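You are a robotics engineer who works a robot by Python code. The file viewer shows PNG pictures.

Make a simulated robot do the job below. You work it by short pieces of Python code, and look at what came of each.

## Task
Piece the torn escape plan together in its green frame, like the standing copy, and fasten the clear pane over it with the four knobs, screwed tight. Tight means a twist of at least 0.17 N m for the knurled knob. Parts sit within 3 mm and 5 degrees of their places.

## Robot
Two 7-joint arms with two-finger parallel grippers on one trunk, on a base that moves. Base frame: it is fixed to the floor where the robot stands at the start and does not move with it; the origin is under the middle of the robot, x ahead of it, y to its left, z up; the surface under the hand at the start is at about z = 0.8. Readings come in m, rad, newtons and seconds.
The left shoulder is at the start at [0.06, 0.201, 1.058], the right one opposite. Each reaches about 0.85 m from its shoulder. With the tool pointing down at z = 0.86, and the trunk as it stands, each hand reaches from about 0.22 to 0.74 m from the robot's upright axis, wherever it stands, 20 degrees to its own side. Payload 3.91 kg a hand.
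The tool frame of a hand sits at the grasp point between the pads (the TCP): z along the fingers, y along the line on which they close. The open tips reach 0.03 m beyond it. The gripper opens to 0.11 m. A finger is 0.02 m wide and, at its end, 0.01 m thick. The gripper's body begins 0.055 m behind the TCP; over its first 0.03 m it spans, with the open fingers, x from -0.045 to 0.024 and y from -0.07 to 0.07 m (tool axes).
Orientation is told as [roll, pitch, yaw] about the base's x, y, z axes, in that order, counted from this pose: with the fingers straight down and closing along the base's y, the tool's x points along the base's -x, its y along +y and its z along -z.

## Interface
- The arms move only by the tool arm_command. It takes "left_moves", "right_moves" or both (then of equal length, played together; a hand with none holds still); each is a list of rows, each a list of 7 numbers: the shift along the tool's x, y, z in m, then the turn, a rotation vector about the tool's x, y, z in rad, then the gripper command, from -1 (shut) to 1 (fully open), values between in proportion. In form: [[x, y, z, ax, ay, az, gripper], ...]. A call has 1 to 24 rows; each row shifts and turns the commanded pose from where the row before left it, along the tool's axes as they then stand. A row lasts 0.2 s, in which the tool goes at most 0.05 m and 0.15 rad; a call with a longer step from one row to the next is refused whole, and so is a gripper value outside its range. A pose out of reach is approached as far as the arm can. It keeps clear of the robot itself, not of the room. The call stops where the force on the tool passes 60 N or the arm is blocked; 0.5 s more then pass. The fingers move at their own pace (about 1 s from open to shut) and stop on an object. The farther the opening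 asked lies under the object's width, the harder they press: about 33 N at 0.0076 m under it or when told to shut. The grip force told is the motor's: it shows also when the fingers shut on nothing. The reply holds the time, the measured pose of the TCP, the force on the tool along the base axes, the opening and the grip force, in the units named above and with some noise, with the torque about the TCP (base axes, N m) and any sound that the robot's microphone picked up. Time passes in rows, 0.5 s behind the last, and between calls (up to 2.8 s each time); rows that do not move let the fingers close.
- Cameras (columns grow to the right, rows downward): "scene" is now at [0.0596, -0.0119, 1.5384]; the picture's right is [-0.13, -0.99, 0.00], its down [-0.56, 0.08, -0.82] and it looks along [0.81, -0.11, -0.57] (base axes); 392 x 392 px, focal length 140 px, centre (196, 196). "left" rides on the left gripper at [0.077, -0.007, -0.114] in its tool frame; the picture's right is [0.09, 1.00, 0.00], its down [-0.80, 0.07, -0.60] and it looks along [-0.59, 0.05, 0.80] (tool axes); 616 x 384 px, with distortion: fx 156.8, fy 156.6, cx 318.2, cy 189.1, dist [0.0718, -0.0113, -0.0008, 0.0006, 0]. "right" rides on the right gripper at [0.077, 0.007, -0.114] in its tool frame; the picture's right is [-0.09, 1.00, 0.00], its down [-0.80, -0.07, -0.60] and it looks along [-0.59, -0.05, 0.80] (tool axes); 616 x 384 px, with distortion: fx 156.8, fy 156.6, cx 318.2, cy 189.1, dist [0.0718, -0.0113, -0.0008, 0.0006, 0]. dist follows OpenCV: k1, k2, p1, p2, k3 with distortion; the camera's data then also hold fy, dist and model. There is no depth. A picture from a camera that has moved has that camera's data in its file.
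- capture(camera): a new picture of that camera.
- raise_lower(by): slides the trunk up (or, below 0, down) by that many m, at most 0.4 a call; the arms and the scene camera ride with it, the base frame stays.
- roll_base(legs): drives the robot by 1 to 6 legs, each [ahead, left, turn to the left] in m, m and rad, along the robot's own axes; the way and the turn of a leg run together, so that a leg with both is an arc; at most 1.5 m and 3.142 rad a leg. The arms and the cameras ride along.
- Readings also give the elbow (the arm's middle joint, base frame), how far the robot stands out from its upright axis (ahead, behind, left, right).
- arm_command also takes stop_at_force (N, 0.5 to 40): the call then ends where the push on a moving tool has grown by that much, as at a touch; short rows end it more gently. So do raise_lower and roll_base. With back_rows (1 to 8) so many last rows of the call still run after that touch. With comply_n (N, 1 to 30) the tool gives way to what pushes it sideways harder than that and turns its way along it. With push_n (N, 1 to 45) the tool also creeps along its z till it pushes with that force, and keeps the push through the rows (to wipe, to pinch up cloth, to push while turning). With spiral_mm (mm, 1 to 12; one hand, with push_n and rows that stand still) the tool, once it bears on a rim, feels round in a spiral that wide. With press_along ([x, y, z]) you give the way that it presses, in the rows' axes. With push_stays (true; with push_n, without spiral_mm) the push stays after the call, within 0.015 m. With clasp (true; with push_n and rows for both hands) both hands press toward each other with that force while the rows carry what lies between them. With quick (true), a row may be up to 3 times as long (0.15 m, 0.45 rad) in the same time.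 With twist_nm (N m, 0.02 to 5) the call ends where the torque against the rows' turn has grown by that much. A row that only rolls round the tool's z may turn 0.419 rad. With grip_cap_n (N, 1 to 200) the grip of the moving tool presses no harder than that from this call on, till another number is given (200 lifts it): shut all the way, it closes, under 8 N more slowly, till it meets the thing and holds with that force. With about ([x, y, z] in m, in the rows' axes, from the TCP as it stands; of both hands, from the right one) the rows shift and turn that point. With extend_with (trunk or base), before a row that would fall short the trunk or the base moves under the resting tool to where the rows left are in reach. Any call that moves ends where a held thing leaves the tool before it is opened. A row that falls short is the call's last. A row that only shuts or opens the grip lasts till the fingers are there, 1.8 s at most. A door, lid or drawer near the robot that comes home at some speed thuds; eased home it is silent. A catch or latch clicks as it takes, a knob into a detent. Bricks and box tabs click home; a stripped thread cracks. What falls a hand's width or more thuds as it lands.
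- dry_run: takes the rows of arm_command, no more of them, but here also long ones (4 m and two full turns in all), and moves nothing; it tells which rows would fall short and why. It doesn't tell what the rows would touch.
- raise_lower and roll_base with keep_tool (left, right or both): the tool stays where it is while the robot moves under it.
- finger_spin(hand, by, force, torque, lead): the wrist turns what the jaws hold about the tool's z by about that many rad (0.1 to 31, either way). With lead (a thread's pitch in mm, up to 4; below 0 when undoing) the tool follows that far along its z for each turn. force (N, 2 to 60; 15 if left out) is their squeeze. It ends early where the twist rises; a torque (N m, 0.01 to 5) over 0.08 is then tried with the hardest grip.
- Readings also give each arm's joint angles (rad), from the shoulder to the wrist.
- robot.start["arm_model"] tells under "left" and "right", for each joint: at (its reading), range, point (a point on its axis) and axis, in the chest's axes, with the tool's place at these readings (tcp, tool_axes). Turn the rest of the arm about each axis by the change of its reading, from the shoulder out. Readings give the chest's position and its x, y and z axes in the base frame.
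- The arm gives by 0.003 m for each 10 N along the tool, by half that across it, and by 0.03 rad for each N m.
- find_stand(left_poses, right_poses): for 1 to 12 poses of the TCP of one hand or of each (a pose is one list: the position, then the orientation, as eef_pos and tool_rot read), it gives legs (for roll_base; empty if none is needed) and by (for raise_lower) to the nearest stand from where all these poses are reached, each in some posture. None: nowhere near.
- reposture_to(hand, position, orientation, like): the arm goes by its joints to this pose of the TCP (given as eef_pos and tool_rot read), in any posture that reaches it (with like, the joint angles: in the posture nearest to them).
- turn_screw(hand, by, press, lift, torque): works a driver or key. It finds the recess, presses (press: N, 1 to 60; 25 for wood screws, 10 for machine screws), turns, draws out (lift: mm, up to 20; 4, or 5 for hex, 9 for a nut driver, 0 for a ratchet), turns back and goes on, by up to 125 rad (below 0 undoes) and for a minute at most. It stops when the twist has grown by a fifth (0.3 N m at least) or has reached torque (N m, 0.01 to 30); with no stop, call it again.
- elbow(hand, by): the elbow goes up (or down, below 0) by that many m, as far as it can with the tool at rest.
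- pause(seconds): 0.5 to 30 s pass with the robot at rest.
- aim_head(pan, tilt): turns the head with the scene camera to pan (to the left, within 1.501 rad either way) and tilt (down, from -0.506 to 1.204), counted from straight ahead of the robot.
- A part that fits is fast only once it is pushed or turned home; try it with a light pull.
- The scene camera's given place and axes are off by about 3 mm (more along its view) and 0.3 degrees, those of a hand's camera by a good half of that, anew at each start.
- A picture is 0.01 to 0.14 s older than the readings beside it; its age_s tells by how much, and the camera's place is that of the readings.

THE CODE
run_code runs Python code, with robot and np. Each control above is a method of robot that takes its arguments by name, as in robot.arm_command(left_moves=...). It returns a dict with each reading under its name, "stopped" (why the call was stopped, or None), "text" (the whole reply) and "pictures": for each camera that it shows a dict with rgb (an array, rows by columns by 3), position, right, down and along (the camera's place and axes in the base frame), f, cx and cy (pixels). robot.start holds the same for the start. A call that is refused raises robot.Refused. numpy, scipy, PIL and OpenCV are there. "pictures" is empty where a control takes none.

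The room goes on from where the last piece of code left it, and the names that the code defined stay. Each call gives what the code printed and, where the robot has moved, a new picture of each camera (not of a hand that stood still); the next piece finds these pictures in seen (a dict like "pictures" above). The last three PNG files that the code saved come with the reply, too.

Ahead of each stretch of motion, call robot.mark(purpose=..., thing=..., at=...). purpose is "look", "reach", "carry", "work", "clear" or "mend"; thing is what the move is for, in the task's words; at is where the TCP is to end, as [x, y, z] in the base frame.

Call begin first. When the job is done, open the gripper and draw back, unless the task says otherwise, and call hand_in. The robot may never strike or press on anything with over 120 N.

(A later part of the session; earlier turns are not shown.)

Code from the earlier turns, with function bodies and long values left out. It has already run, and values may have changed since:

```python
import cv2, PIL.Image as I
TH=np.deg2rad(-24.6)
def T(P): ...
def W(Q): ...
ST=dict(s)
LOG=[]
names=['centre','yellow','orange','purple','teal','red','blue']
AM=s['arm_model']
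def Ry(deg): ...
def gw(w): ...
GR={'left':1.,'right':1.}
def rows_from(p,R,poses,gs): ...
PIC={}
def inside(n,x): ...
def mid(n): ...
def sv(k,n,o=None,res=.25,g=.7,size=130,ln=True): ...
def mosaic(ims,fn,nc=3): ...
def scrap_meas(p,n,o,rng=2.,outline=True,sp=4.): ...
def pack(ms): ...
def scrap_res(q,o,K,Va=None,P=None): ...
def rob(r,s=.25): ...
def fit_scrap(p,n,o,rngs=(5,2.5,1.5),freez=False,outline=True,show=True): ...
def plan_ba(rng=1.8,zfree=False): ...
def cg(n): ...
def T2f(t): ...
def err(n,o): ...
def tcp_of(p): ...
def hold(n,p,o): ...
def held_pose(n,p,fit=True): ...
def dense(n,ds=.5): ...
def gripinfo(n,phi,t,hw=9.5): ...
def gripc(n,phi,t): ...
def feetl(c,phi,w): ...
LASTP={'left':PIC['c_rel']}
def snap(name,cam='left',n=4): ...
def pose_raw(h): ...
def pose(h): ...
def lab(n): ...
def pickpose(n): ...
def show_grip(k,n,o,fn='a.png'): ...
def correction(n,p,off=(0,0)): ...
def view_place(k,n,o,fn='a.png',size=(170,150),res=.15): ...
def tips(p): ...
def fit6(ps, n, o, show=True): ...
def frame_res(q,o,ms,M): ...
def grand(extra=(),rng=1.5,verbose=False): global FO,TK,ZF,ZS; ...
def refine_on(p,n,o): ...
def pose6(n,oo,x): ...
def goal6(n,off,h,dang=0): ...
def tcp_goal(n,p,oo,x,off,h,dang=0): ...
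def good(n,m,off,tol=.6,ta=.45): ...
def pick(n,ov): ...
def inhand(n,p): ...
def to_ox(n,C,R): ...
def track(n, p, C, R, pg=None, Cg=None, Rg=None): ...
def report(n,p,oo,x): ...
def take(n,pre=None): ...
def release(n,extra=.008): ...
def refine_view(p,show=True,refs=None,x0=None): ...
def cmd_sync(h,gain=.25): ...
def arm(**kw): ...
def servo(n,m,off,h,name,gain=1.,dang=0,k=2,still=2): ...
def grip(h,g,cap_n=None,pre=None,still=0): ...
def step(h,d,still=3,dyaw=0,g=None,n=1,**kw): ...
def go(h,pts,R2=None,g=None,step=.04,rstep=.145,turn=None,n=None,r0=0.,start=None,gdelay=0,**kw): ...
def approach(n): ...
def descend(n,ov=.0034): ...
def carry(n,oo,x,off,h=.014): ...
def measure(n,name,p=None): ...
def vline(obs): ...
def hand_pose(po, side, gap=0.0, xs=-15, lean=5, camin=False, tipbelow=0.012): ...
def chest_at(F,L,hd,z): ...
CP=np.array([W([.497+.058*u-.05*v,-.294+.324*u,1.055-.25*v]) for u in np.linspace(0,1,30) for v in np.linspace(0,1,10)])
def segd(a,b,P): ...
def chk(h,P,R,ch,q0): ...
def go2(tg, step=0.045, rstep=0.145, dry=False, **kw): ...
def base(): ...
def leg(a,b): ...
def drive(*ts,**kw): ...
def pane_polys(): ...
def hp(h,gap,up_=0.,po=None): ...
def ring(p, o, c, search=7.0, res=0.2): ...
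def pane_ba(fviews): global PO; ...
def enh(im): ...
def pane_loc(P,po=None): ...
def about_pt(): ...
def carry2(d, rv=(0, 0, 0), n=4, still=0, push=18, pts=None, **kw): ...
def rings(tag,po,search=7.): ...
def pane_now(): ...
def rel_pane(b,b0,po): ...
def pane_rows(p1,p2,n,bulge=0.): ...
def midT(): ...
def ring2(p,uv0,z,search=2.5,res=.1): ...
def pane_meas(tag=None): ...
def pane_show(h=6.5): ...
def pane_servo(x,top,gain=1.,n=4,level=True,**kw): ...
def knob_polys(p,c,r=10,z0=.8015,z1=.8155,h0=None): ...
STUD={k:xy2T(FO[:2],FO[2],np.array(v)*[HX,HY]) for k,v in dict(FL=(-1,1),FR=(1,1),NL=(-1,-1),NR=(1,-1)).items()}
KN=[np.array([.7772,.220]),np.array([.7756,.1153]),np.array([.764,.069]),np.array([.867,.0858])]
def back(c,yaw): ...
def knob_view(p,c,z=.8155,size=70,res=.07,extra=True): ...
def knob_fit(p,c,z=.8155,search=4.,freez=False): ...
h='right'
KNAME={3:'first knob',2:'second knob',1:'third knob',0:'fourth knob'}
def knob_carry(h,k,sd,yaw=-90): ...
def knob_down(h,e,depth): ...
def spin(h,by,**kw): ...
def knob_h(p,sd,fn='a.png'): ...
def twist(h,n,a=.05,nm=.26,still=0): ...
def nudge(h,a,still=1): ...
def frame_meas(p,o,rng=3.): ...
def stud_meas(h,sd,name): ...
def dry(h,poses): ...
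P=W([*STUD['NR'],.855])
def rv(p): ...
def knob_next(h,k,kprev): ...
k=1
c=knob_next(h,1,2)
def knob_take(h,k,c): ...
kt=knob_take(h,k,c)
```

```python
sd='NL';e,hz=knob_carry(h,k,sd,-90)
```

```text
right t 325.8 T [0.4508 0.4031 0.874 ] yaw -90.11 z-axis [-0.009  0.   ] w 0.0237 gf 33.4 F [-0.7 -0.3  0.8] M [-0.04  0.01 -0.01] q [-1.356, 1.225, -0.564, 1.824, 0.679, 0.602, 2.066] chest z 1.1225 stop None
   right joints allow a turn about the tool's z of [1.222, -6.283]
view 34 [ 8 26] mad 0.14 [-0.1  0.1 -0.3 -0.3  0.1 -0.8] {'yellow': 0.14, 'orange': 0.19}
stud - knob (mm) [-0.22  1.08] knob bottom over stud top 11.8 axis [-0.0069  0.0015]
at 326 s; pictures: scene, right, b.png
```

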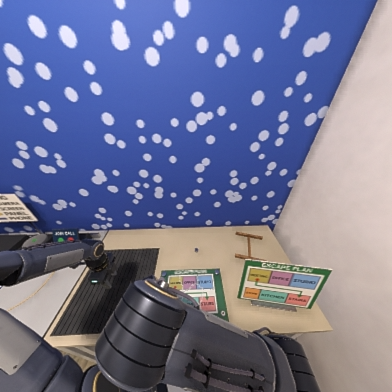

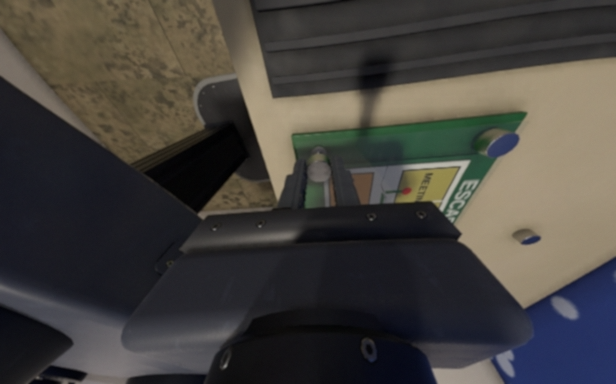

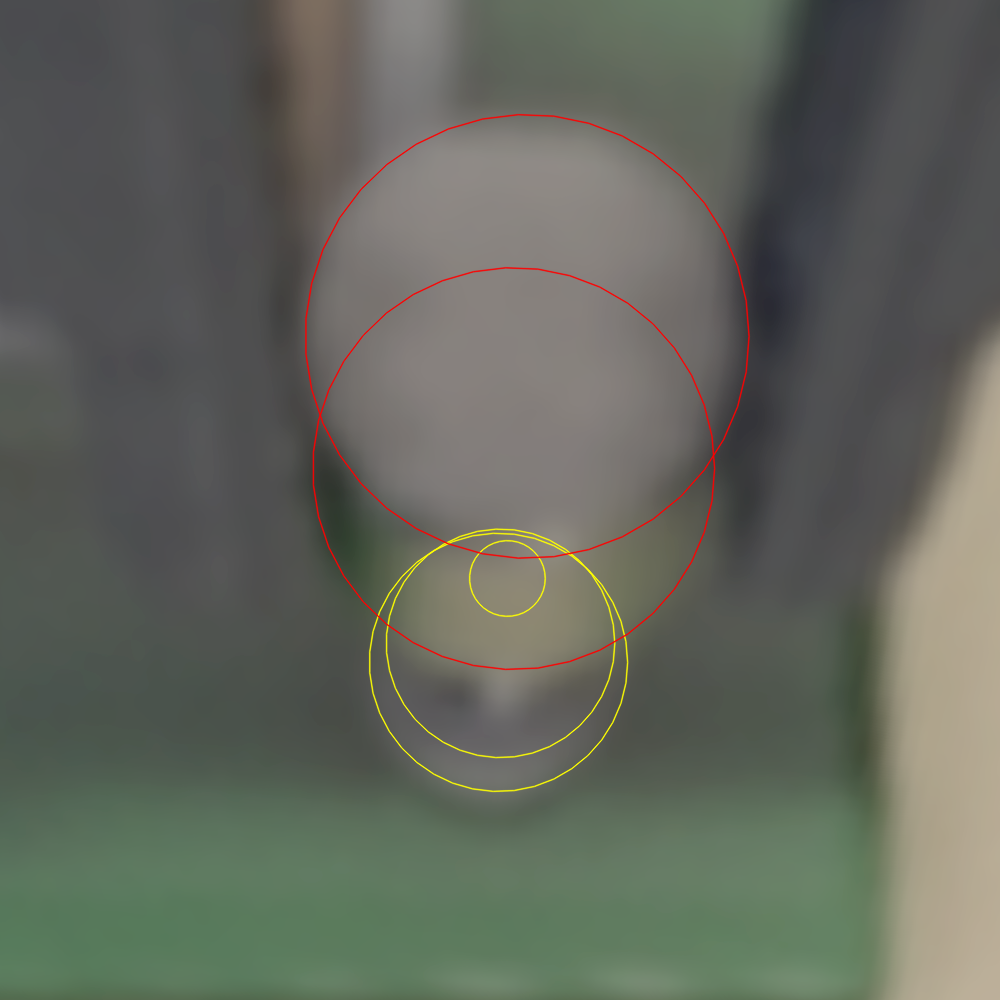

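```python
step(h,[e[0],e[1]+.0002,-(hz-.0025)],still=0,n=2)
e,hz=stud_meas(h,sd,'k1_near')
if np.linalg.norm(e)<.0016:
    r=knob_down(h,e,.011)
    p=snap('k1_on',h);rv(p);mosaic([knob_h(p,sd),knob_h(p,'FL')],'a.png',2);print(T(tcp_of(p)[0]))
```

```text
right t 326.5 T [0.4516 0.4058 0.8668] yaw -90.05 z-axis [-0.006  0.001] w 0.0237 gf 32.8 F [ 1.   0.8 -0.6] M [-0.03 -0.01 -0.02] q [-1.344, 1.246, -0.552, 1.813, 0.686, 0.586, 2.063] chest z 1.1224 stop None
   right joints allow a turn about the tool's z of [1.222, -6.283]
view 34 [ 7 27] mad 0.13 [-0.9 -1.6 -1.4  0.6  0.1 -1.1] {'yellow': 0.08, 'orange': 0.21}
stud - knob (mm) [-0.8  -0.38] knob bottom over stud top 3.0 axis [-0.0072  0.0005]
right t 328.8 T [0.4505 0.4052 0.8561] yaw -89.93 z-axis [-0.007 -0.   ] w 0.0237 gf 32.7 F [-2.1 -0.1 -0.1] M [0.02 0.05 0.02] q [-1.333, 1.265, -0.538, 1.808, 0.695, 0.567, 2.056] chest z 1.1224 stop stopped in row 9 (right hand): the force on the tool changed by as much as was asked; the commanded pose now lies on the row's line, as far along as the tool got
   right joints allow a turn about the tool's z of [1.222, -6.283]
   stopped in row 9 (right hand) the force on the tool changed by as much as was asked; the commanded pose now lies on the row's line, as far along as the tool got
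view 32 [ 5 27] mad 0.12 [-0.5 -0.3 -1.3  0.1  0.4 -0.6] {'yellow': 0.23, 'orange': 0.08}
knob top over pane 16.4
knob top over pane 9.3
[0.4511 0.4048 0.8577]
at 329 s; pictures: scene, right, b.png, a.png
```

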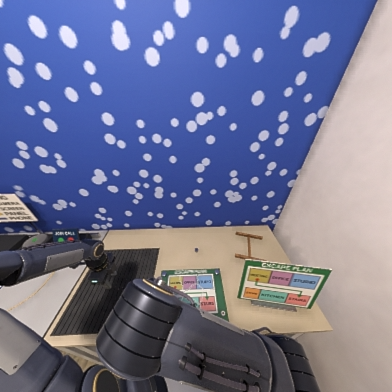

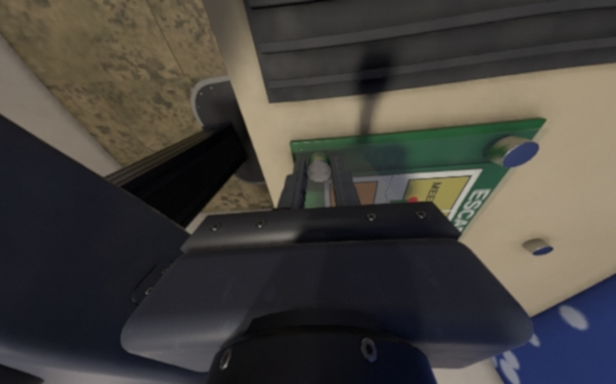

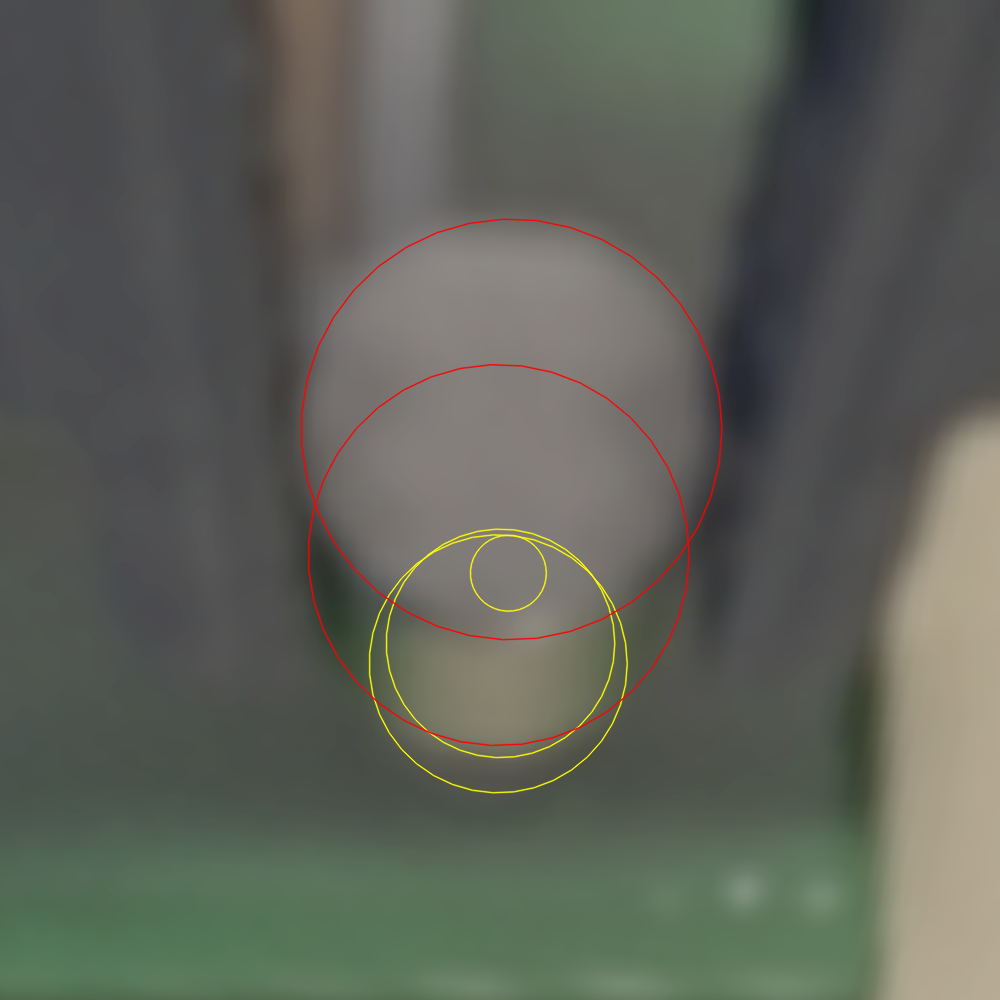

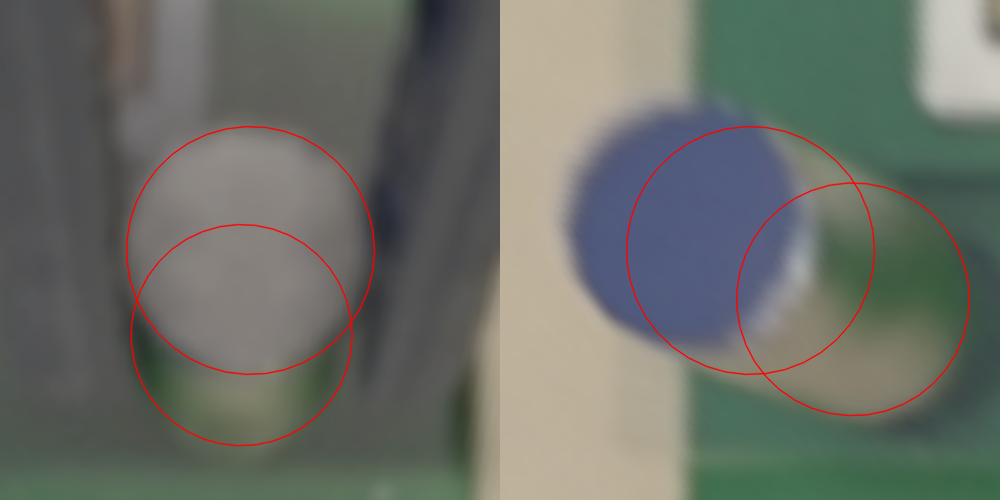

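```python
robot.mark(purpose='work',thing=KNAME[k],at=W([*STUD[sd],.854]).tolist())
r=step(h,[-.0003,0,-.0008],still=0)
r=spin(h,20.5,lead=.8,torque=.24,force=30)
print(r['text'][-400:])
p=snap('k1_s1',h);rv(p);mosaic([knob_h(p,sd)],'a.png',1);print(T(tcp_of(p)[0]))
```

```text
right t 329.1 T [0.4505 0.4052 0.8561] yaw -89.93 z-axis [-0.007 -0.   ] w 0.0237 gf 33.0 F [-2.3 -0.4  1.5] M [-0.05  0.08  0.01] q [-1.332, 1.265, -0.538, 1.808, 0.695, 0.567, 2.056] chest z 1.1225 stop None
   right joints allow a turn about the tool's z of [1.222, -6.283]
right t 375.4 T [0.4514 0.4052 0.8544] yaw -38.77 z-axis [-0.0114  0.0066] w 0.0376 gf 0.1 F [-0.1 -0.6 -0.3] M [-0.02  0.   -0.03] q [-1.203, 1.211, -0.38, 1.812, 0.407, 0.483, 1.379] chest z 1.1225 stop the twist at the wrist rose to the torque asked for
   left_mean force [-0.19, 0.08, 0.03]
   right_mean force [-0.03, 0.37, -0.71]
   fingers rolled 18.867
   strokes 8
, 1.3358]
trunk travel left (down, up): [-0.568, 0.022]
robot x, y, heading: [0.2608, 0.1581, -0.346]
stands out: [0.475, 0.287, 0.458, 0.293]
chest position: [0.2662, 0.1613, 1.1225]
chest axes: [[0.9411, -0.3381, -0.0015], [0.3381, 0.9411, -0.0015], [0.002, 0.0009, 1.0]]
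head pan, tilt: [-0.133, 0.604]
fingers rolled: 18.867
strokes: 8
stopped: the twist at the wrist rose to the torque asked for
view 21 [ 0 21] mad 0.08 [-0.4  1.  -0.  -0.5 -0.  -0.3] {'orange': 0.15}
knob top over pane 14.7
[0.4509 0.4032 0.8548]
at 375 s; pictures: scene, right, a.png
```

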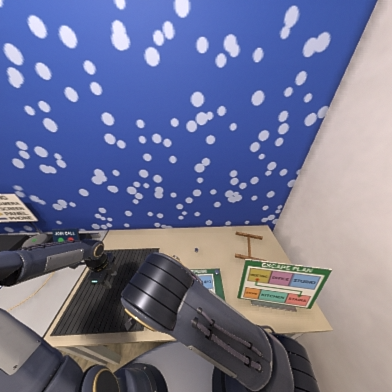

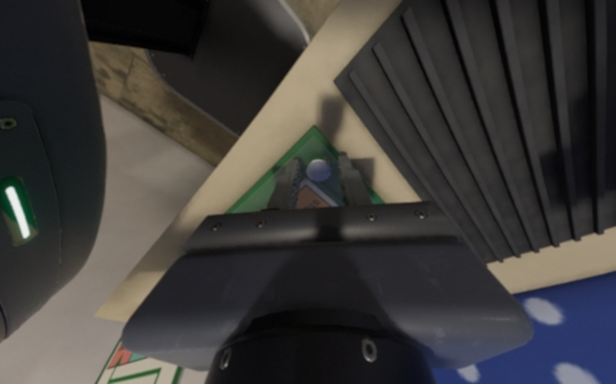

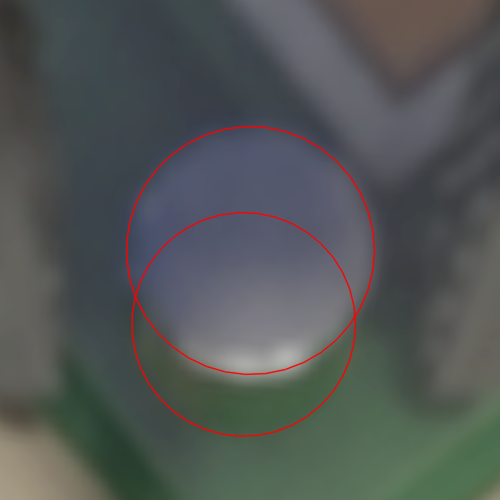

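```python
for l in LOG:
    if 150<l['clock']<260:print(l['clock'],T(l['right_eef_pos']).round(4),round(np.rad2deg(l['right_tool_rot'][2]-TH),2),l['right_grip_width'],l['right_gripper_force'],l['right_wrist_torque'],l['right_contact_force'],l.get('fingers rolled'),(l.get('stopped') or '')[:70])
```

```text
164.8 [0.6253 0.4027 0.8565] -70.97 0.0384 0.0 [0.0, 0.02, 0.01] [0.2, -0.2, -0.2] 6.301 
197.5 [0.6257 0.4039 0.8559] -72.92 0.0384 0.0 [0.03, 0.02, 0.0] [0.3, -0.1, -0.6] 12.601 
253.6 [0.6261 0.4032 0.857 ] -81.28 0.0381 0.0 [0.0, 0.01, 0.02] [-0.5, 0.1, 0.5] 19.007 
254.7 [0.6272 0.4032 0.8539] -81.28 0.0238 33.4 [0.02, 0.01, -0.02] [1.4, -0.1, -0.5] None 
255.6 [0.6272 0.4034 0.854 ] -82.71 0.0238 32.9 [-0.04, -0.16, -0.22] [-0.7, -0.6, -0.1] None stopped in row 3 (right hand): the torque grew by the amount asked; th
256.0 [0.6272 0.4034 0.854 ] -82.71 0.0238 32.4 [0.0, -0.03, 0.25] [0.1, -0.3, 2.1] None 
256.8 [0.6268 0.403  0.8528] -83.23 0.04 0.1 [0.05, 0.02, -0.02] [-1.0, 0.2, 0.1] None 
259.9 [0.7655 0.0694 0.8562] -89.36 0.04 0.1 [-0.02, 0.01, 0.01] [-0.3, 0.3, 0.5] None
at 375 s; pictures: none, as the robot has not moved
```

```python
r=grip(h,-1,200)
m=nudge(h,.016)
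for i in range(5):
    if m>=.26:break
    m=nudge(h,.016)
```

```text
right t 375.9 T [0.4511 0.4051 0.8544] yaw -38.77 z-axis [-0.0126  0.005 ] w 0.0231 gf 32.9 F [-0.9 -1.  -0.1] M [0.04 0.04 0.02] q [-1.203, 1.211, -0.38, 1.812, 0.407, 0.485, 1.381] chest z 1.1224 stop None
   left_mean force [0.02, 0.29, 0.11]
   right_mean force [0.3, -0.29, -0.14]
   right joints allow a turn about the tool's z of [2.094, -5.585]
yaw -38.94 M [-0.11  0.09  0.17] F [ 2.   0.5 -0.2] w 0.0237 q7 1.382 None {}
yaw -40.14 M [-0.    0.08  0.25] F [-1.7 -0.8  0.1] w 0.0237 q7 1.396 None {}
yaw -40.77 M [-0.01 -0.04  0.2 ] F [-0.  -0.2  0.3] w 0.0237 q7 1.403 None {}
yaw -42.03 M [ 0.02 -0.05  0.23] F [ 0.3 -0.5  0.9] w 0.0237 q7 1.419 None {}
yaw -42.60 M [0.06 0.02 0.2 ] F [-1.8 -0.2  0.3] w 0.0237 q7 1.426 None {}
yaw -43.81 M [-0.05  0.02  0.11] F [-0.4 -0.1 -0.7] w 0.0237 q7 1.443 None {}
at 379 s; pictures: scene, right
```

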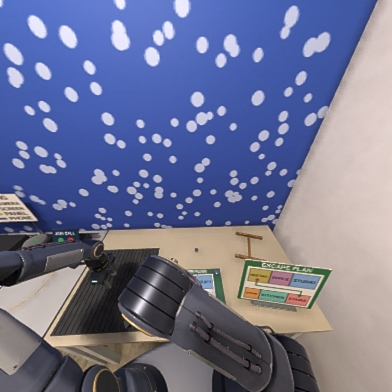

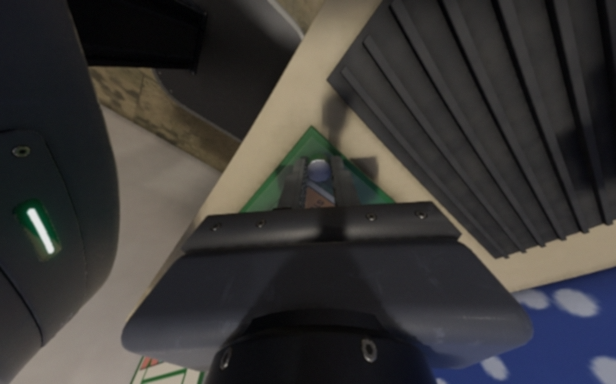

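```python
for i in range(4):
    m=nudge(h,.016)
    if m>=.23:break
```

```text
yaw -44.50 M [ 0.02 -0.09  0.23] F [ 0.2 -0.5  0.2] w 0.0237 q7 1.45 None {}
at 380 s; pictures: scene
```

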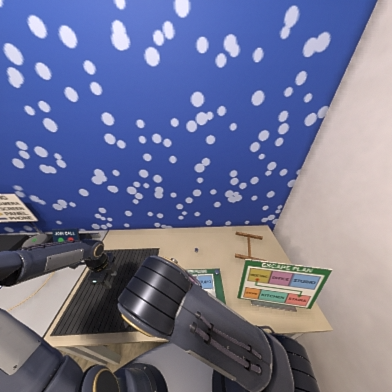

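```python
P=W([*STUD['NR'],.856])
print(dry('right',[(W([*STUD['NL'],.91]),Ry(-45)),(W([*KN[0],.905]),Ry(-90)),(W([*KN[0],.836]),Ry(-90)),(W([*KN[0],.9]),Ry(-90)),(P+[0,0,.045],Ry(-150)),(P,Ry(-150))]+[(P,Ry(y)) for y in (-120,-90,-60,-30,5)]))
print(T(CP).round(3)[[0,-1]],len(CP))
for hh,y0 in (('right',-150),('left',-90)):
    q=np.array(ST[hh+'_joint angles'])
    for P_,y in [(W([*KN[0],.9]),-90),(W([.6,.17,.9]),(-90+y0)/2)]+[(P,y0+d) for d in (0,50,100,155)]:
        q,e_,el,d_,pts=chk(hh,P_,Ry(y),None,q);print(hh,T(P_).round(2),y,q.round(2),round(e_,4),el.round(2),round(d_,3))
```

```text
every row is in reach
[[ 0.497 -0.294  1.055]
 [ 0.505  0.03   0.805]] 300
right [0.78 0.22 0.9 ] -90 [-0.55  1.27 -0.77  1.12  0.47  1.    1.61] 0.0 [0.51 0.21 1.27] 0.246
right [0.6  0.17 0.9 ] -120.0 [-0.83  1.01 -0.84  1.95  0.66  0.59  1.84] 0.0 [0.43 0.21 1.36] 0.147
right [0.45 0.12 0.86] -150 [-0.37  0.82 -0.3   2.47  1.05 -0.15  1.81] 0.0 [0.48 0.09 1.37] 0.11
right [0.45 0.12 0.86] -100 [-0.45  0.84 -0.39  2.47  0.64 -0.09  1.36] 0.0 [0.47 0.11 1.37] 0.11
right [0.45 0.12 0.86] -50 [-0.5   0.86 -0.44  2.47  0.21 -0.07  0.93] 0.0 [0.47 0.12 1.37] 0.11
right [0.45 0.12 0.86] 5 [-0.53  0.87 -0.48  2.47 -0.26 -0.07  0.46] 0.0 [0.47 0.13 1.37] 0.11
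left [0.78 0.22 0.9 ] -90 [-0.33  1.45  0.38  0.69 -0.74  1.27 -0.92] 0.0 [0.54 0.4  1.2 ] 0.292
left [0.6  0.17 0.9 ] -90.0 [-0.47  1.18  0.35  1.47 -0.79  0.93 -0.4 ] 0.0 [0.5  0.4  1.29] 0.147
left [0.45 0.12 0.86] -90 [-0.77  1.23  0.3   1.74 -0.85  0.68  0.05] 0.0 [0.46 0.31 1.3 ] 0.11
left [0.45 0.12 0.86] -40 [-0.9   1.21  0.13  1.74 -0.6   0.59  0.75] 0.0 [0.43 0.29 1.32] 0.11
left [0.45 0.12 0.86] 10 [-1.04  1.2  -0.04  1.74 -0.29  0.53  1.38] 0.0 [0.39 0.26 1.33] 0.11
left [0.45 0.12 0.86] 65 [-1.19  1.22 -0.22  1.74  0.09  0.51  2.04] 0.0 [0.35 0.24 1.33] 0.11
at 380 s; pictures: scene
```

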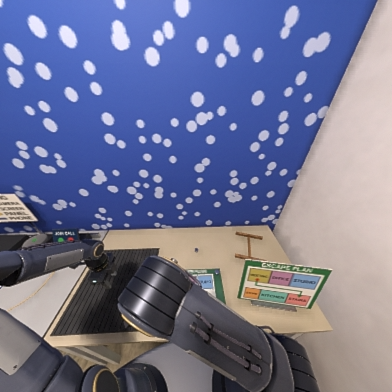

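```python
last=None
for l in LOG:
    t_=T(l['right_eef_pos']).round(2)
    if l['clock']<150 and (last is None or np.abs(t_-last).max()>.03):print(l['clock'],t_,round(np.rad2deg(l['right_tool_rot'][2]-TH)),T(l['right_elbow']).round(2),T(l['left_eef_pos']).round(2),T(l['chest position']).round(2));last=t_
def seg2(a,b,c,d):
    return segd(a,b,np.linspace(c,d,30))
ql=np.array(ST['left_joint angles']);LP=[]
for P_,y in [(W([*KN[0],.9]),-90),(W([*KN[0],.836]),-90),(W([.6,.2,.9]),-70),(P,-50),(P,-130),(P,-200),(P,-130),(P,-50),(P,30),(P,100)]:
    ql,e_,el,d_,pts=chk('left',P_,Ry(y),None,ql);LP.append([pts[1],pts[3],pts[5],P_]);print(y,ql.round(2),round(e_,4),el.round(2),T(pts[5]).round(2),round(d_,3))
for park in ([.72,-.02,.96],[.72,-.10,.97],[.70,-.15,.98]):
    q=np.array(ST['right_joint angles'])
    for P_,y in [(W([.45,.40,.92]),-45),(W([.6,.26,.95]),-60),(W([.72,.12,.96]),-80),(W(park),-90)]:
        q,e_,el,d_,pts=chk('right',P_,Ry(y),None,q)
    RP=[pts[1],pts[3],pts[5],P_]
    print(park,q.round(2),el.round(2),round(d_,3),[round(min(seg2(RP[i],RP[i+1],L_[j],L_[j+1]) for i in range(3) for j in range(3)),3) for L_ in LP])
```

```text
1.7 [ 0.52 -0.19  1.16] 25 [ 0.21 -0.26  1.37] [0.24 0.46 1.07] [0.   0.   1.06]
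4.7 [0.51 0.03 1.16] 0 [0.2  0.09 1.37] [0.52 0.74 1.06] [0.11 0.42 1.06]
107.0 [0.64 0.2  1.14] -92 [0.33 0.14 1.35] [0.63 0.54 0.91] [0.11 0.42 1.06]
108.4 [0.64 0.2  1.2 ] -92 [0.33 0.14 1.41] [0.63 0.54 0.97] [0.11 0.42 1.12]
110.3 [ 0.63 -0.22  1.2 ] -106 [ 0.32 -0.2   1.42] [0.72 0.11 0.97] [0.18 0.12 1.12]
113.5 [ 0.74 -0.25  0.87] -107 [ 0.47 -0.23  1.25] [0.82 0.01 0.87] [0.18 0.12 1.12]
114.9 [ 0.74 -0.24  0.84] -107 [ 0.48 -0.23  1.22] [ 0.81 -0.    0.84] [0.18 0.12 1.12]
118.0 [ 0.72 -0.24  0.88] -107 [ 0.46 -0.23  1.26] [ 0.8  -0.01  0.88] [0.18 0.12 1.12]
121.2 [0.65 0.11 0.88] -107 [0.38 0.13 1.27] [0.72 0.35 0.88] [0.11 0.48 1.12]
123.8 [0.51 0.21 0.88] -143 [0.34 0.2  1.36] [0.71 0.36 0.88] [0.11 0.48 1.12]
126.5 [0.41 0.28 0.87] 180 [0.33 0.29 1.38] [0.66 0.28 0.87] [0.11 0.48 1.12]
129.4 [0.41 0.27 0.84] 180 [0.35 0.28 1.36] [0.66 0.27 0.84] [0.11 0.48 1.12]
135.3 [0.61 0.19 0.91] -109 [0.38 0.22 1.33] [0.59 0.7  0.95] [0.11 0.48 1.12]
137.4 [0.74 0.15 0.91] -90 [0.51 0.1  1.33] [0.56 0.62 0.95] [0.18 0.26 1.12]
139.1 [0.87 0.09 0.85] -90 [0.58 0.08 1.19] [0.56 0.62 0.95] [0.18 0.26 1.12]
144.0 [0.63 0.4  0.87] -70 [0.46 0.25 1.3 ] [0.56 0.62 0.95] [0.18 0.26 1.12]
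-90 [-0.33  1.45  0.38  0.69 -0.74  1.27 -0.92] 0.0 [0.54 0.4  1.2 ] [0.78 0.22 1.1 ] 0.292
-90 [-0.31  1.57  0.36  0.64 -0.76  1.19 -0.93] 0.0 [0.55 0.39 1.16] [0.78 0.22 1.04] 0.285
-70 [-0.45  1.12  0.28  1.55 -0.74  0.87 -0.11] 0.0 [0.49 0.41 1.31] [0.6 0.2 1.1] 0.176
-50 [-0.86  1.21  0.17  1.74 -0.67  0.61  0.63] 0.0 [0.44 0.3  1.32] [0.45 0.12 1.06] 0.11
-130 [-0.65  1.27  0.44  1.74 -1.03  0.78 -0.53] 0.0 [0.48 0.33 1.28] [0.45 0.12 1.06] 0.11
-200 [-0.52  1.35  0.61  1.74 -1.21  0.92 -1.66] 0.0 [0.51 0.36 1.25] [0.45 0.12 1.06] 0.11
-130 [-0.64  1.28  0.45  1.74 -1.04  0.79 -0.53] 0.0 [0.49 0.34 1.28] [0.45 0.12 1.06] 0.11
-50 [-0.84  1.22  0.21  1.74 -0.72  0.63  0.66] 0.0 [0.44 0.3  1.31] [0.45 0.12 1.06] 0.11
30 [-1.06  1.2  -0.06  1.74 -0.24  0.52  1.7 ] 0.0 [0.39 0.26 1.33] [0.45 0.12 1.06] 0.11
100 [-1.24  1.23 -0.29  1.74  0.24  0.52  2.53] 0.0 [0.34 0.23 1.33] [0.45 0.12 1.06] 0.11
[0.72, -0.02, 0.96] [-0.31  0.86 -0.86  1.49  0.36  0.91  1.15] [0.49 0.08 1.36] 0.171 [np.float64(0.247), np.float64(0.247), np.float64(0.227), np.float64(0.157), np.float64(0.18), np.float64(0.188), np.float64(0.181), np.float64(0.16), np.float64(0.134), np.float64(0.112)]
[0.72, -0.1, 0.97] [-0.14  0.83 -0.86  1.39  0.34  0.98  1.01] [0.5  0.04 1.35] 0.185 [np.float64(0.325), np.float64(0.325), np.float64(0.279), np.float64(0.17), np.float64(0.186), np.float64(0.19), np.float64(0.187), np.float64(0.172), np.float64(0.15), np.float64(0.129)]
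[0.7, -0.15, 0.98] [-0.05  0.78 -0.87  1.38  0.33  1.    0.91] [0.49 0.01 1.35] 0.174 [np.float64(0.374), np.float64(0.378), np.float64(0.302), np.float64(0.18), np.float64(0.193), np.float64(0.195), np.float64(0.194), np.float64(0.182), np.float64(0.161), np.float64(0.14)]
at 380 s; pictures: none, as the robot has not moved
```

```python
t=T(pose_raw('right')[0]);PARK=[.72,-.19,.98]
tg={'right':dict(pts=[W([*t[:2],.91]),W([.71,.14,.96]),W(PARK)],R=Ry(-60),r0=.15),
    'left':dict(pts=[W([*KN[0],.90]),W([*KN[0],.856])],R=Ry(-90),g=gw(.04))}
txt=go2(tg,dry=True);print(txt)
if 'every row' in txt[0]:
    robot.mark(purpose='clear',thing=KNAME[1],at=W(PARK).tolist())
    grip('right',gw(.04))
    robot.mark(purpose='reach',thing=KNAME[0],at=W([*KN[0],.836]).tolist())
    r=go2(tg)
    h='left';k=0;p=snap('k0_hover',h);rv(p)
    c=knob_fit(p,KN[k]);I.fromarray(knob_view(p,c)).save('a.png');print(c,T(tcp_of(p)[0]))
```

```text
('every row is in reach', 18)
right t 380.3 T [0.4511 0.4046 0.855 ] yaw -45.01 z-axis [-0.0106  0.0064] w 0.0395 gf 0.1 F [ 0.8 -0.5  0.2] M [-0.    0.03  0.02] q [-1.223, 1.22, -0.401, 1.808, 0.449, 0.496, 1.459] chest z 1.1225 stop None
   left_mean force [-0.11, -0.35, -0.36]
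   right_mean force [0.07, -0.3, -0.18]
   right joints allow a turn about the tool's z of [2.094, -5.76]
right t 385.1 T [ 0.7139 -0.1924  0.9793] yaw -60.31 z-axis [-0.0031  0.0074] w 0.0395 gf 0.1 F [ 0.2 -0.6  0.4] M [ 0.02 -0.01  0.02] q [0.134, 0.77, -0.7, 1.241, 0.216, 1.054, 0.422] chest z 1.1223 stop None
left t 385.1 T [0.7779 0.2179 0.8566] yaw -89.88 z-axis [0.005 0.   ] w 0.04 gf 0.1 F [ 0.4 -0.1 -0.4] M [0.04 0.02 0.01] q [-0.325, 1.51, 0.34, 0.698, -0.731, 1.19, -0.916] chest z 1.1223 stop None
   left joints allow a turn about the tool's z of [2.094, -4.189]
   right joints allow a turn about the tool's z of [2.967, -3.84]
view 20 [20] mad 0.13 [ 0.7 -0.9 -0.7  0.8  1.  -0.7] {'centre': 0.08, 'purple': 0.08, 'red': 0.44, 'blue': 0.07}
knob shift [-0.6  1.2 12.4]
[0.7784 0.2206] [0.7795 0.2188 0.857 ]
at 385 s; pictures: scene, right, left, a.png
```

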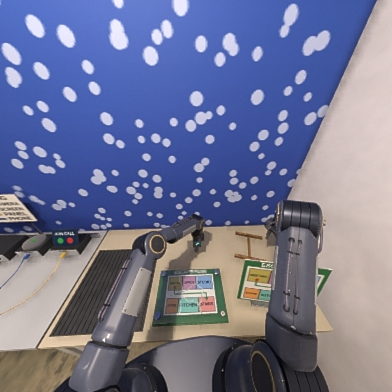

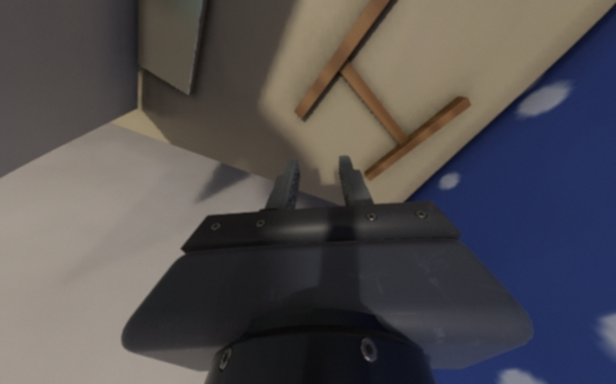

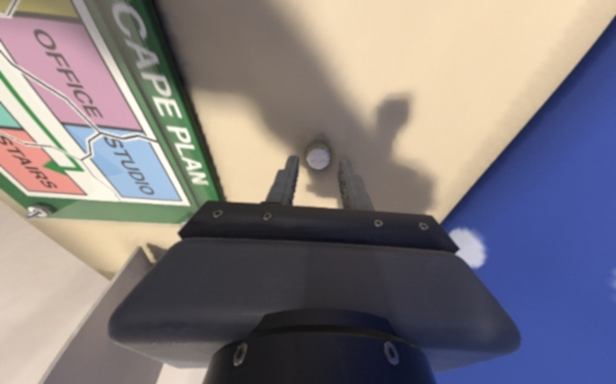

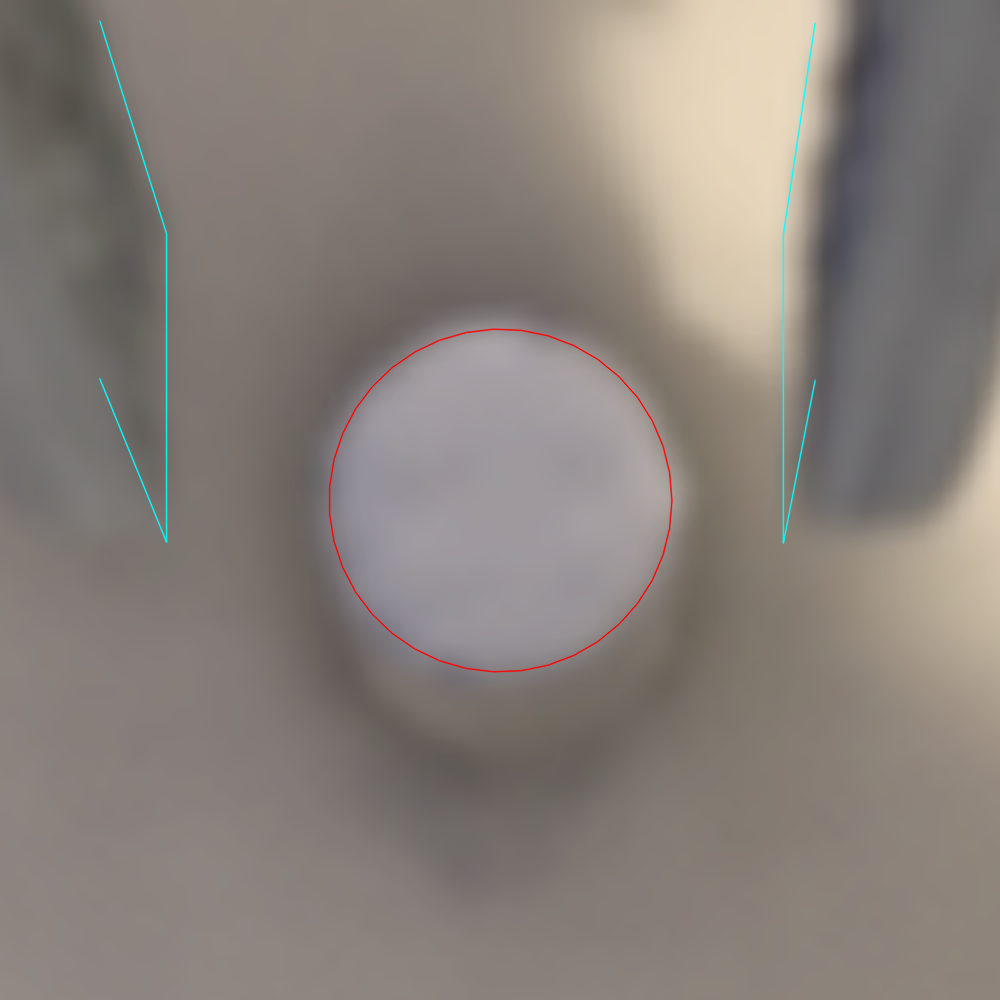

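```python
kt=knob_take(h,k,c);KX,KZ=kt[0],kt[2]+.014
P=W([*STUD['NR'],.856])
print(dry('left',[(W([*KN[0],.9]),Ry(-90)),(P+[0,0,.045],Ry(-55)),(P,Ry(-55))]+[(P,Ry(y)) for y in (-20,20,60,100)]))
```

```text
left t 386.0 T [0.7761 0.2213 0.8349] yaw -90.34 z-axis [0.002 0.003] w 0.04 gf 0.1 F [-0.1 -0.4  0.2] M [-0.01  0.03 -0.03] q [-0.311, 1.541, 0.33, 0.702, -0.737, 1.155, -0.925] chest z 1.1223 stop None
   left joints allow a turn about the tool's z of [2.094, -4.189]
view 18 [18] mad 0.16 [ 0.9  0.  -0.1 -0.6  0.6 -0.7] {'centre': 0.04, 'purple': 0.08, 'red': 0.25, 'blue': 0.06}
knob shift [-0.3  0.5 12.6]
off [ 1.277 -0.969] 0.835727281080965
left t 386.9 T [0.7764 0.2209 0.8351] yaw -90.28 z-axis [-0.    -0.005] w 0.0241 gf 32.8 F [-1.1 -0.3  0.8] M [-0.01 -0.04 -0.02] q [-0.309, 1.545, 0.335, 0.691, -0.733, 1.157, -0.932] chest z 1.1223 stop None
   left joints allow a turn about the tool's z of [2.094, -4.189]
view 18 [18] mad 0.15 [ 1.2 -0.1  0.6 -0.5  1.  -0.6] {'centre': 0.04, 'purple': 0.05, 'red': 0.25, 'blue': 0.07}
knob shift [ 1.3 -0.2 11.8]
knob top in tool [-1.2174 -0.2304 20.5866]
every row is in reach
at 387 s; pictures: scene, left, a.png
```

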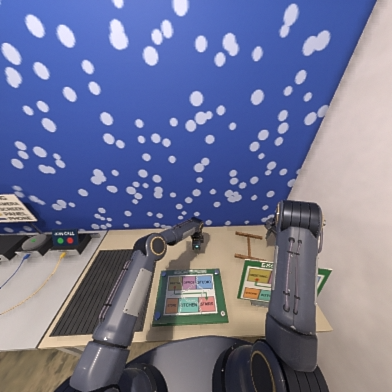

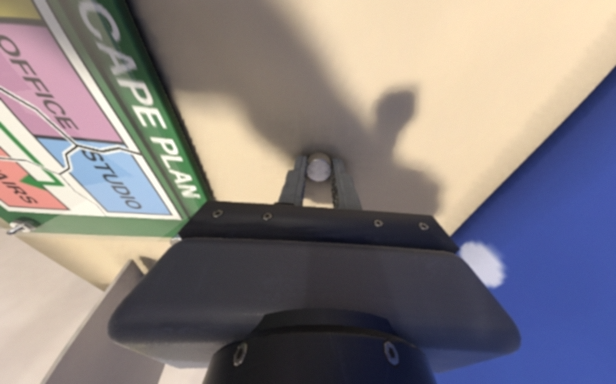

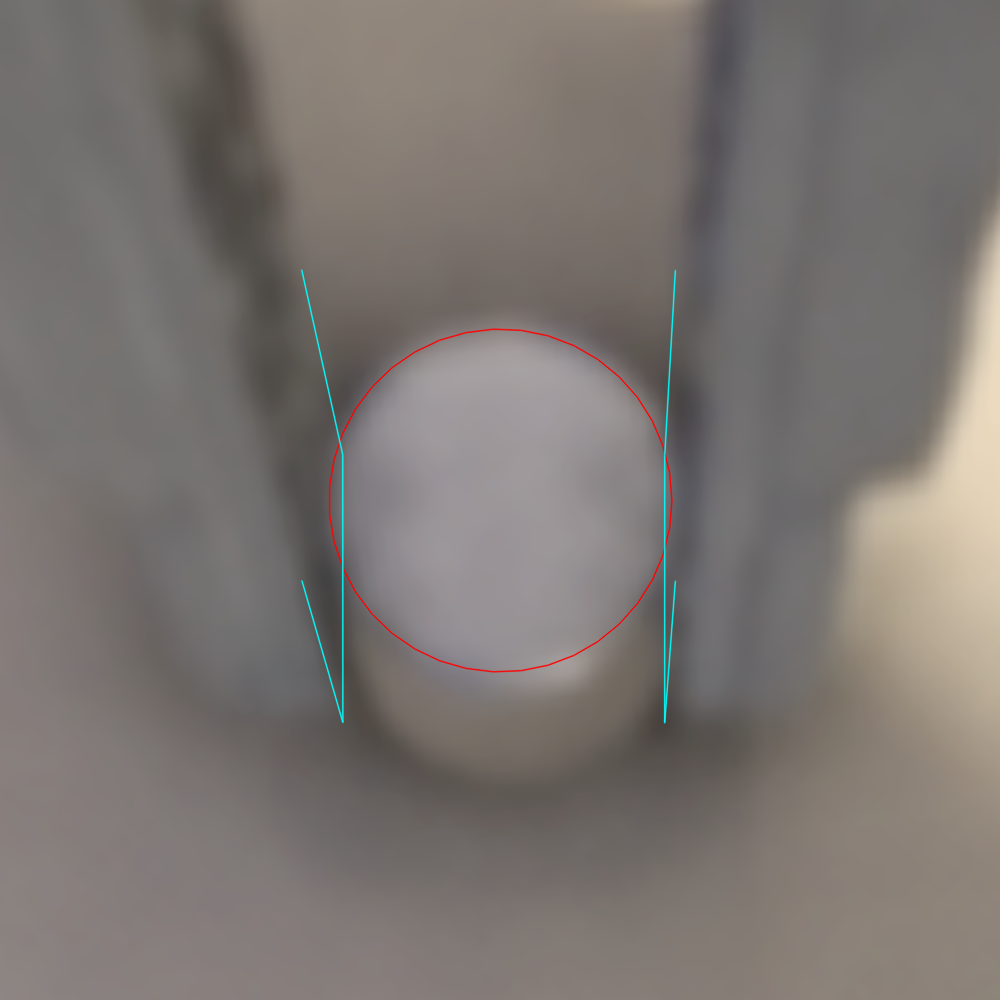

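```python
KX=-.00055;sd='NR'
t=T(pose(h)[0]);robot.mark(purpose='carry',thing=KNAME[k],at=W([*STUD[sd],.857]).tolist())
r=go(h,[W([*t[:2],.895]),W([.56,.185,.90]),W([*STUD[sd],.90]),W([*STUD[sd],.873])],Ry(-55),step=.04,r0=.1)
e,hz=stud_meas(h,sd,'k0_over')
```

```text
left t 389.9 T [0.4495 0.1188 0.8736] yaw -54.98 z-axis [ 0.0007 -0.0044] w 0.0241 gf 32.7 F [ 0.2 -0.2 -0.9] M [-0.05 -0.01  0.03] q [-0.866, 1.157, 0.182, 1.765, -0.654, 0.625, 0.529] chest z 1.1238 stop None
   left joints allow a turn about the tool's z of [3.84, -3.665]
view 18 [ 1 17] mad 0.06 [ 0.9 -0.8  0.2 -0.4  0.7 -1.1] {'centre': 0.06, 'yellow': 0.5, 'orange': 0.1, 'purple': 0.04, 'teal': 0.07, 'red': 0.14, 'blue': 0.04}
stud - knob (mm) [-2.91 -0.29] knob bottom over stud top 9.6 axis [ 0.0029 -0.0038]
at 390 s; pictures: scene, left, b.png
```

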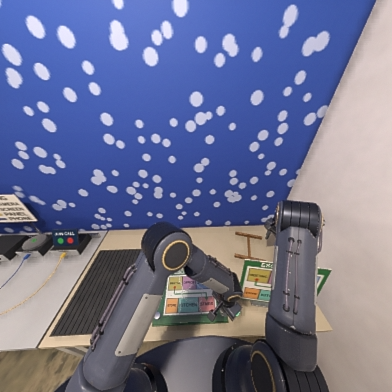

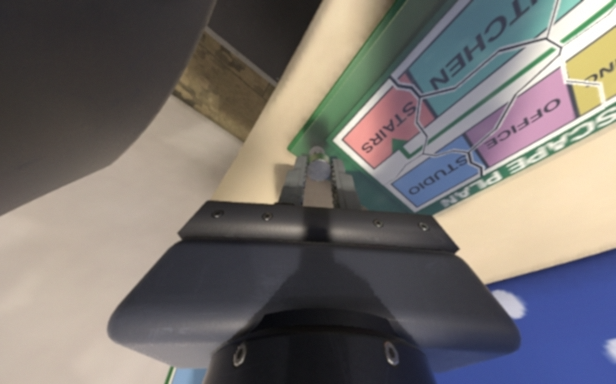

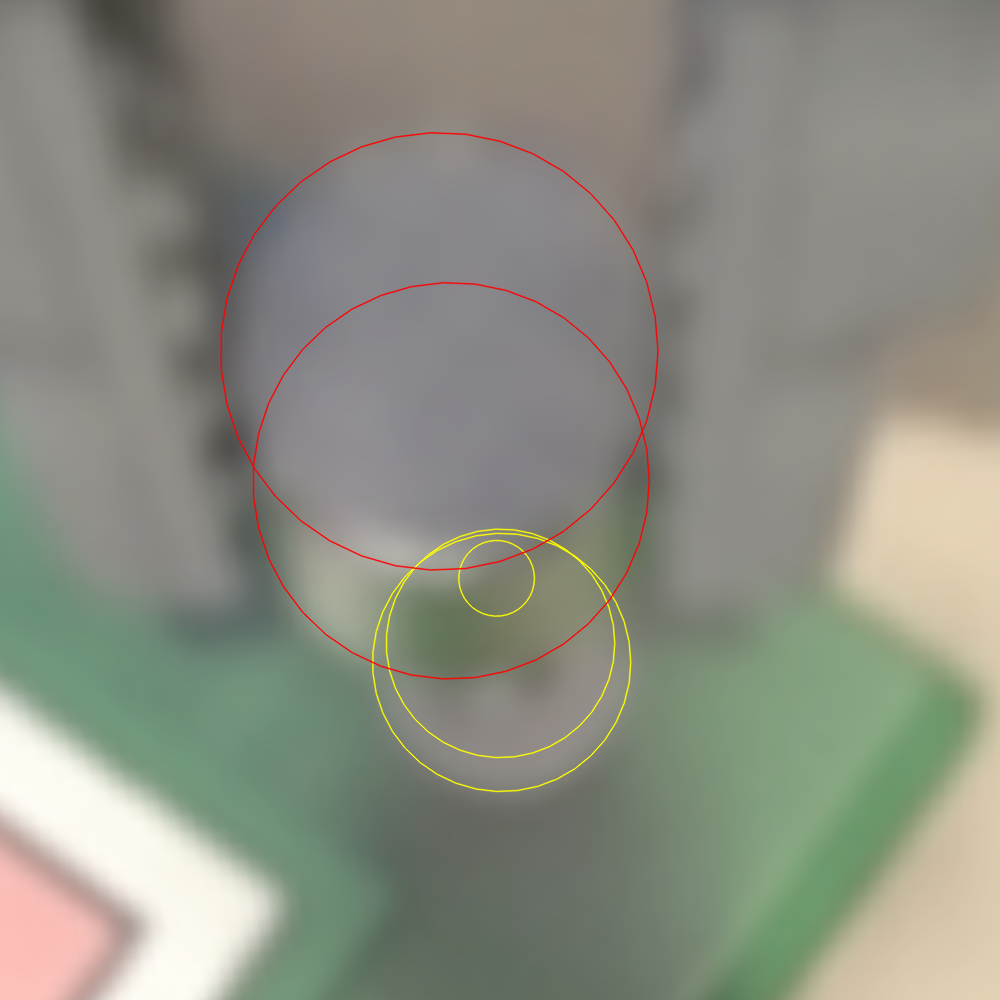

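```python
step(h,[e[0],e[1],-(hz-.0025)],still=0,n=2)
e,hz=stud_meas(h,sd,'k0_near')
if np.linalg.norm(e)<.0014:
    r=knob_down(h,e,.011)
    p=snap('k0_on',h);rv(p);mosaic([knob_h(p,sd)],'a.png',1);print(T(tcp_of(p)[0]))
```

```text
left t 390.5 T [0.4467 0.1172 0.8666] yaw -54.98 z-axis [ 0.0007 -0.0044] w 0.0241 gf 33.3 F [-0.2  0.9 -0.2] M [-0.02  0.    0.03] q [-0.876, 1.175, 0.173, 1.768, -0.66, 0.604, 0.543] chest z 1.1238 stop None
   left joints allow a turn about the tool's z of [3.84, -3.665]
view 17 [ 0 17] mad 0.06 [ 1.8 -0.5  0.7 -0.6  0.4 -1. ] {'centre': 0.07, 'orange': 0.08, 'purple': 0.05, 'teal': 0.05, 'red': 0.2, 'blue': 0.04}
stud - knob (mm) [0.76 0.14] knob bottom over stud top 2.7 axis [ 0.0019 -0.0035]
left t 392.9 T [0.4469 0.1189 0.8575] yaw -54.98 z-axis [ 0.0011 -0.0016] w 0.0241 gf 33.0 F [ 1.8  2.1 -1.2] M [ 0.1  -0.04  0.02] q [-0.881, 1.197, 0.159, 1.763, -0.667, 0.586, 0.548] chest z 1.1238 stop stopped in row 10 (left hand): the force on the tool changed by as much as was asked; the commanded pose now lies on the row's line, as far along as the tool got
   left joints allow a turn about the tool's z of [3.84, -3.665]
   stopped in row 10 (left hand) the force on the tool changed by as much as was asked; the commanded pose now lies on the row's line, as far along as the tool got
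view 17 [ 0 17] mad 0.10 [ 0.4  0.1  0.7 -0.8  0.2 -1.1] {'centre': 0.07, 'purple': 0.04, 'teal': 0.07, 'red': 0.16, 'blue': 0.05}
knob top over pane 16.6
[0.4486 0.119  0.857 ]
at 393 s; pictures: scene, left, b.png, a.png
```

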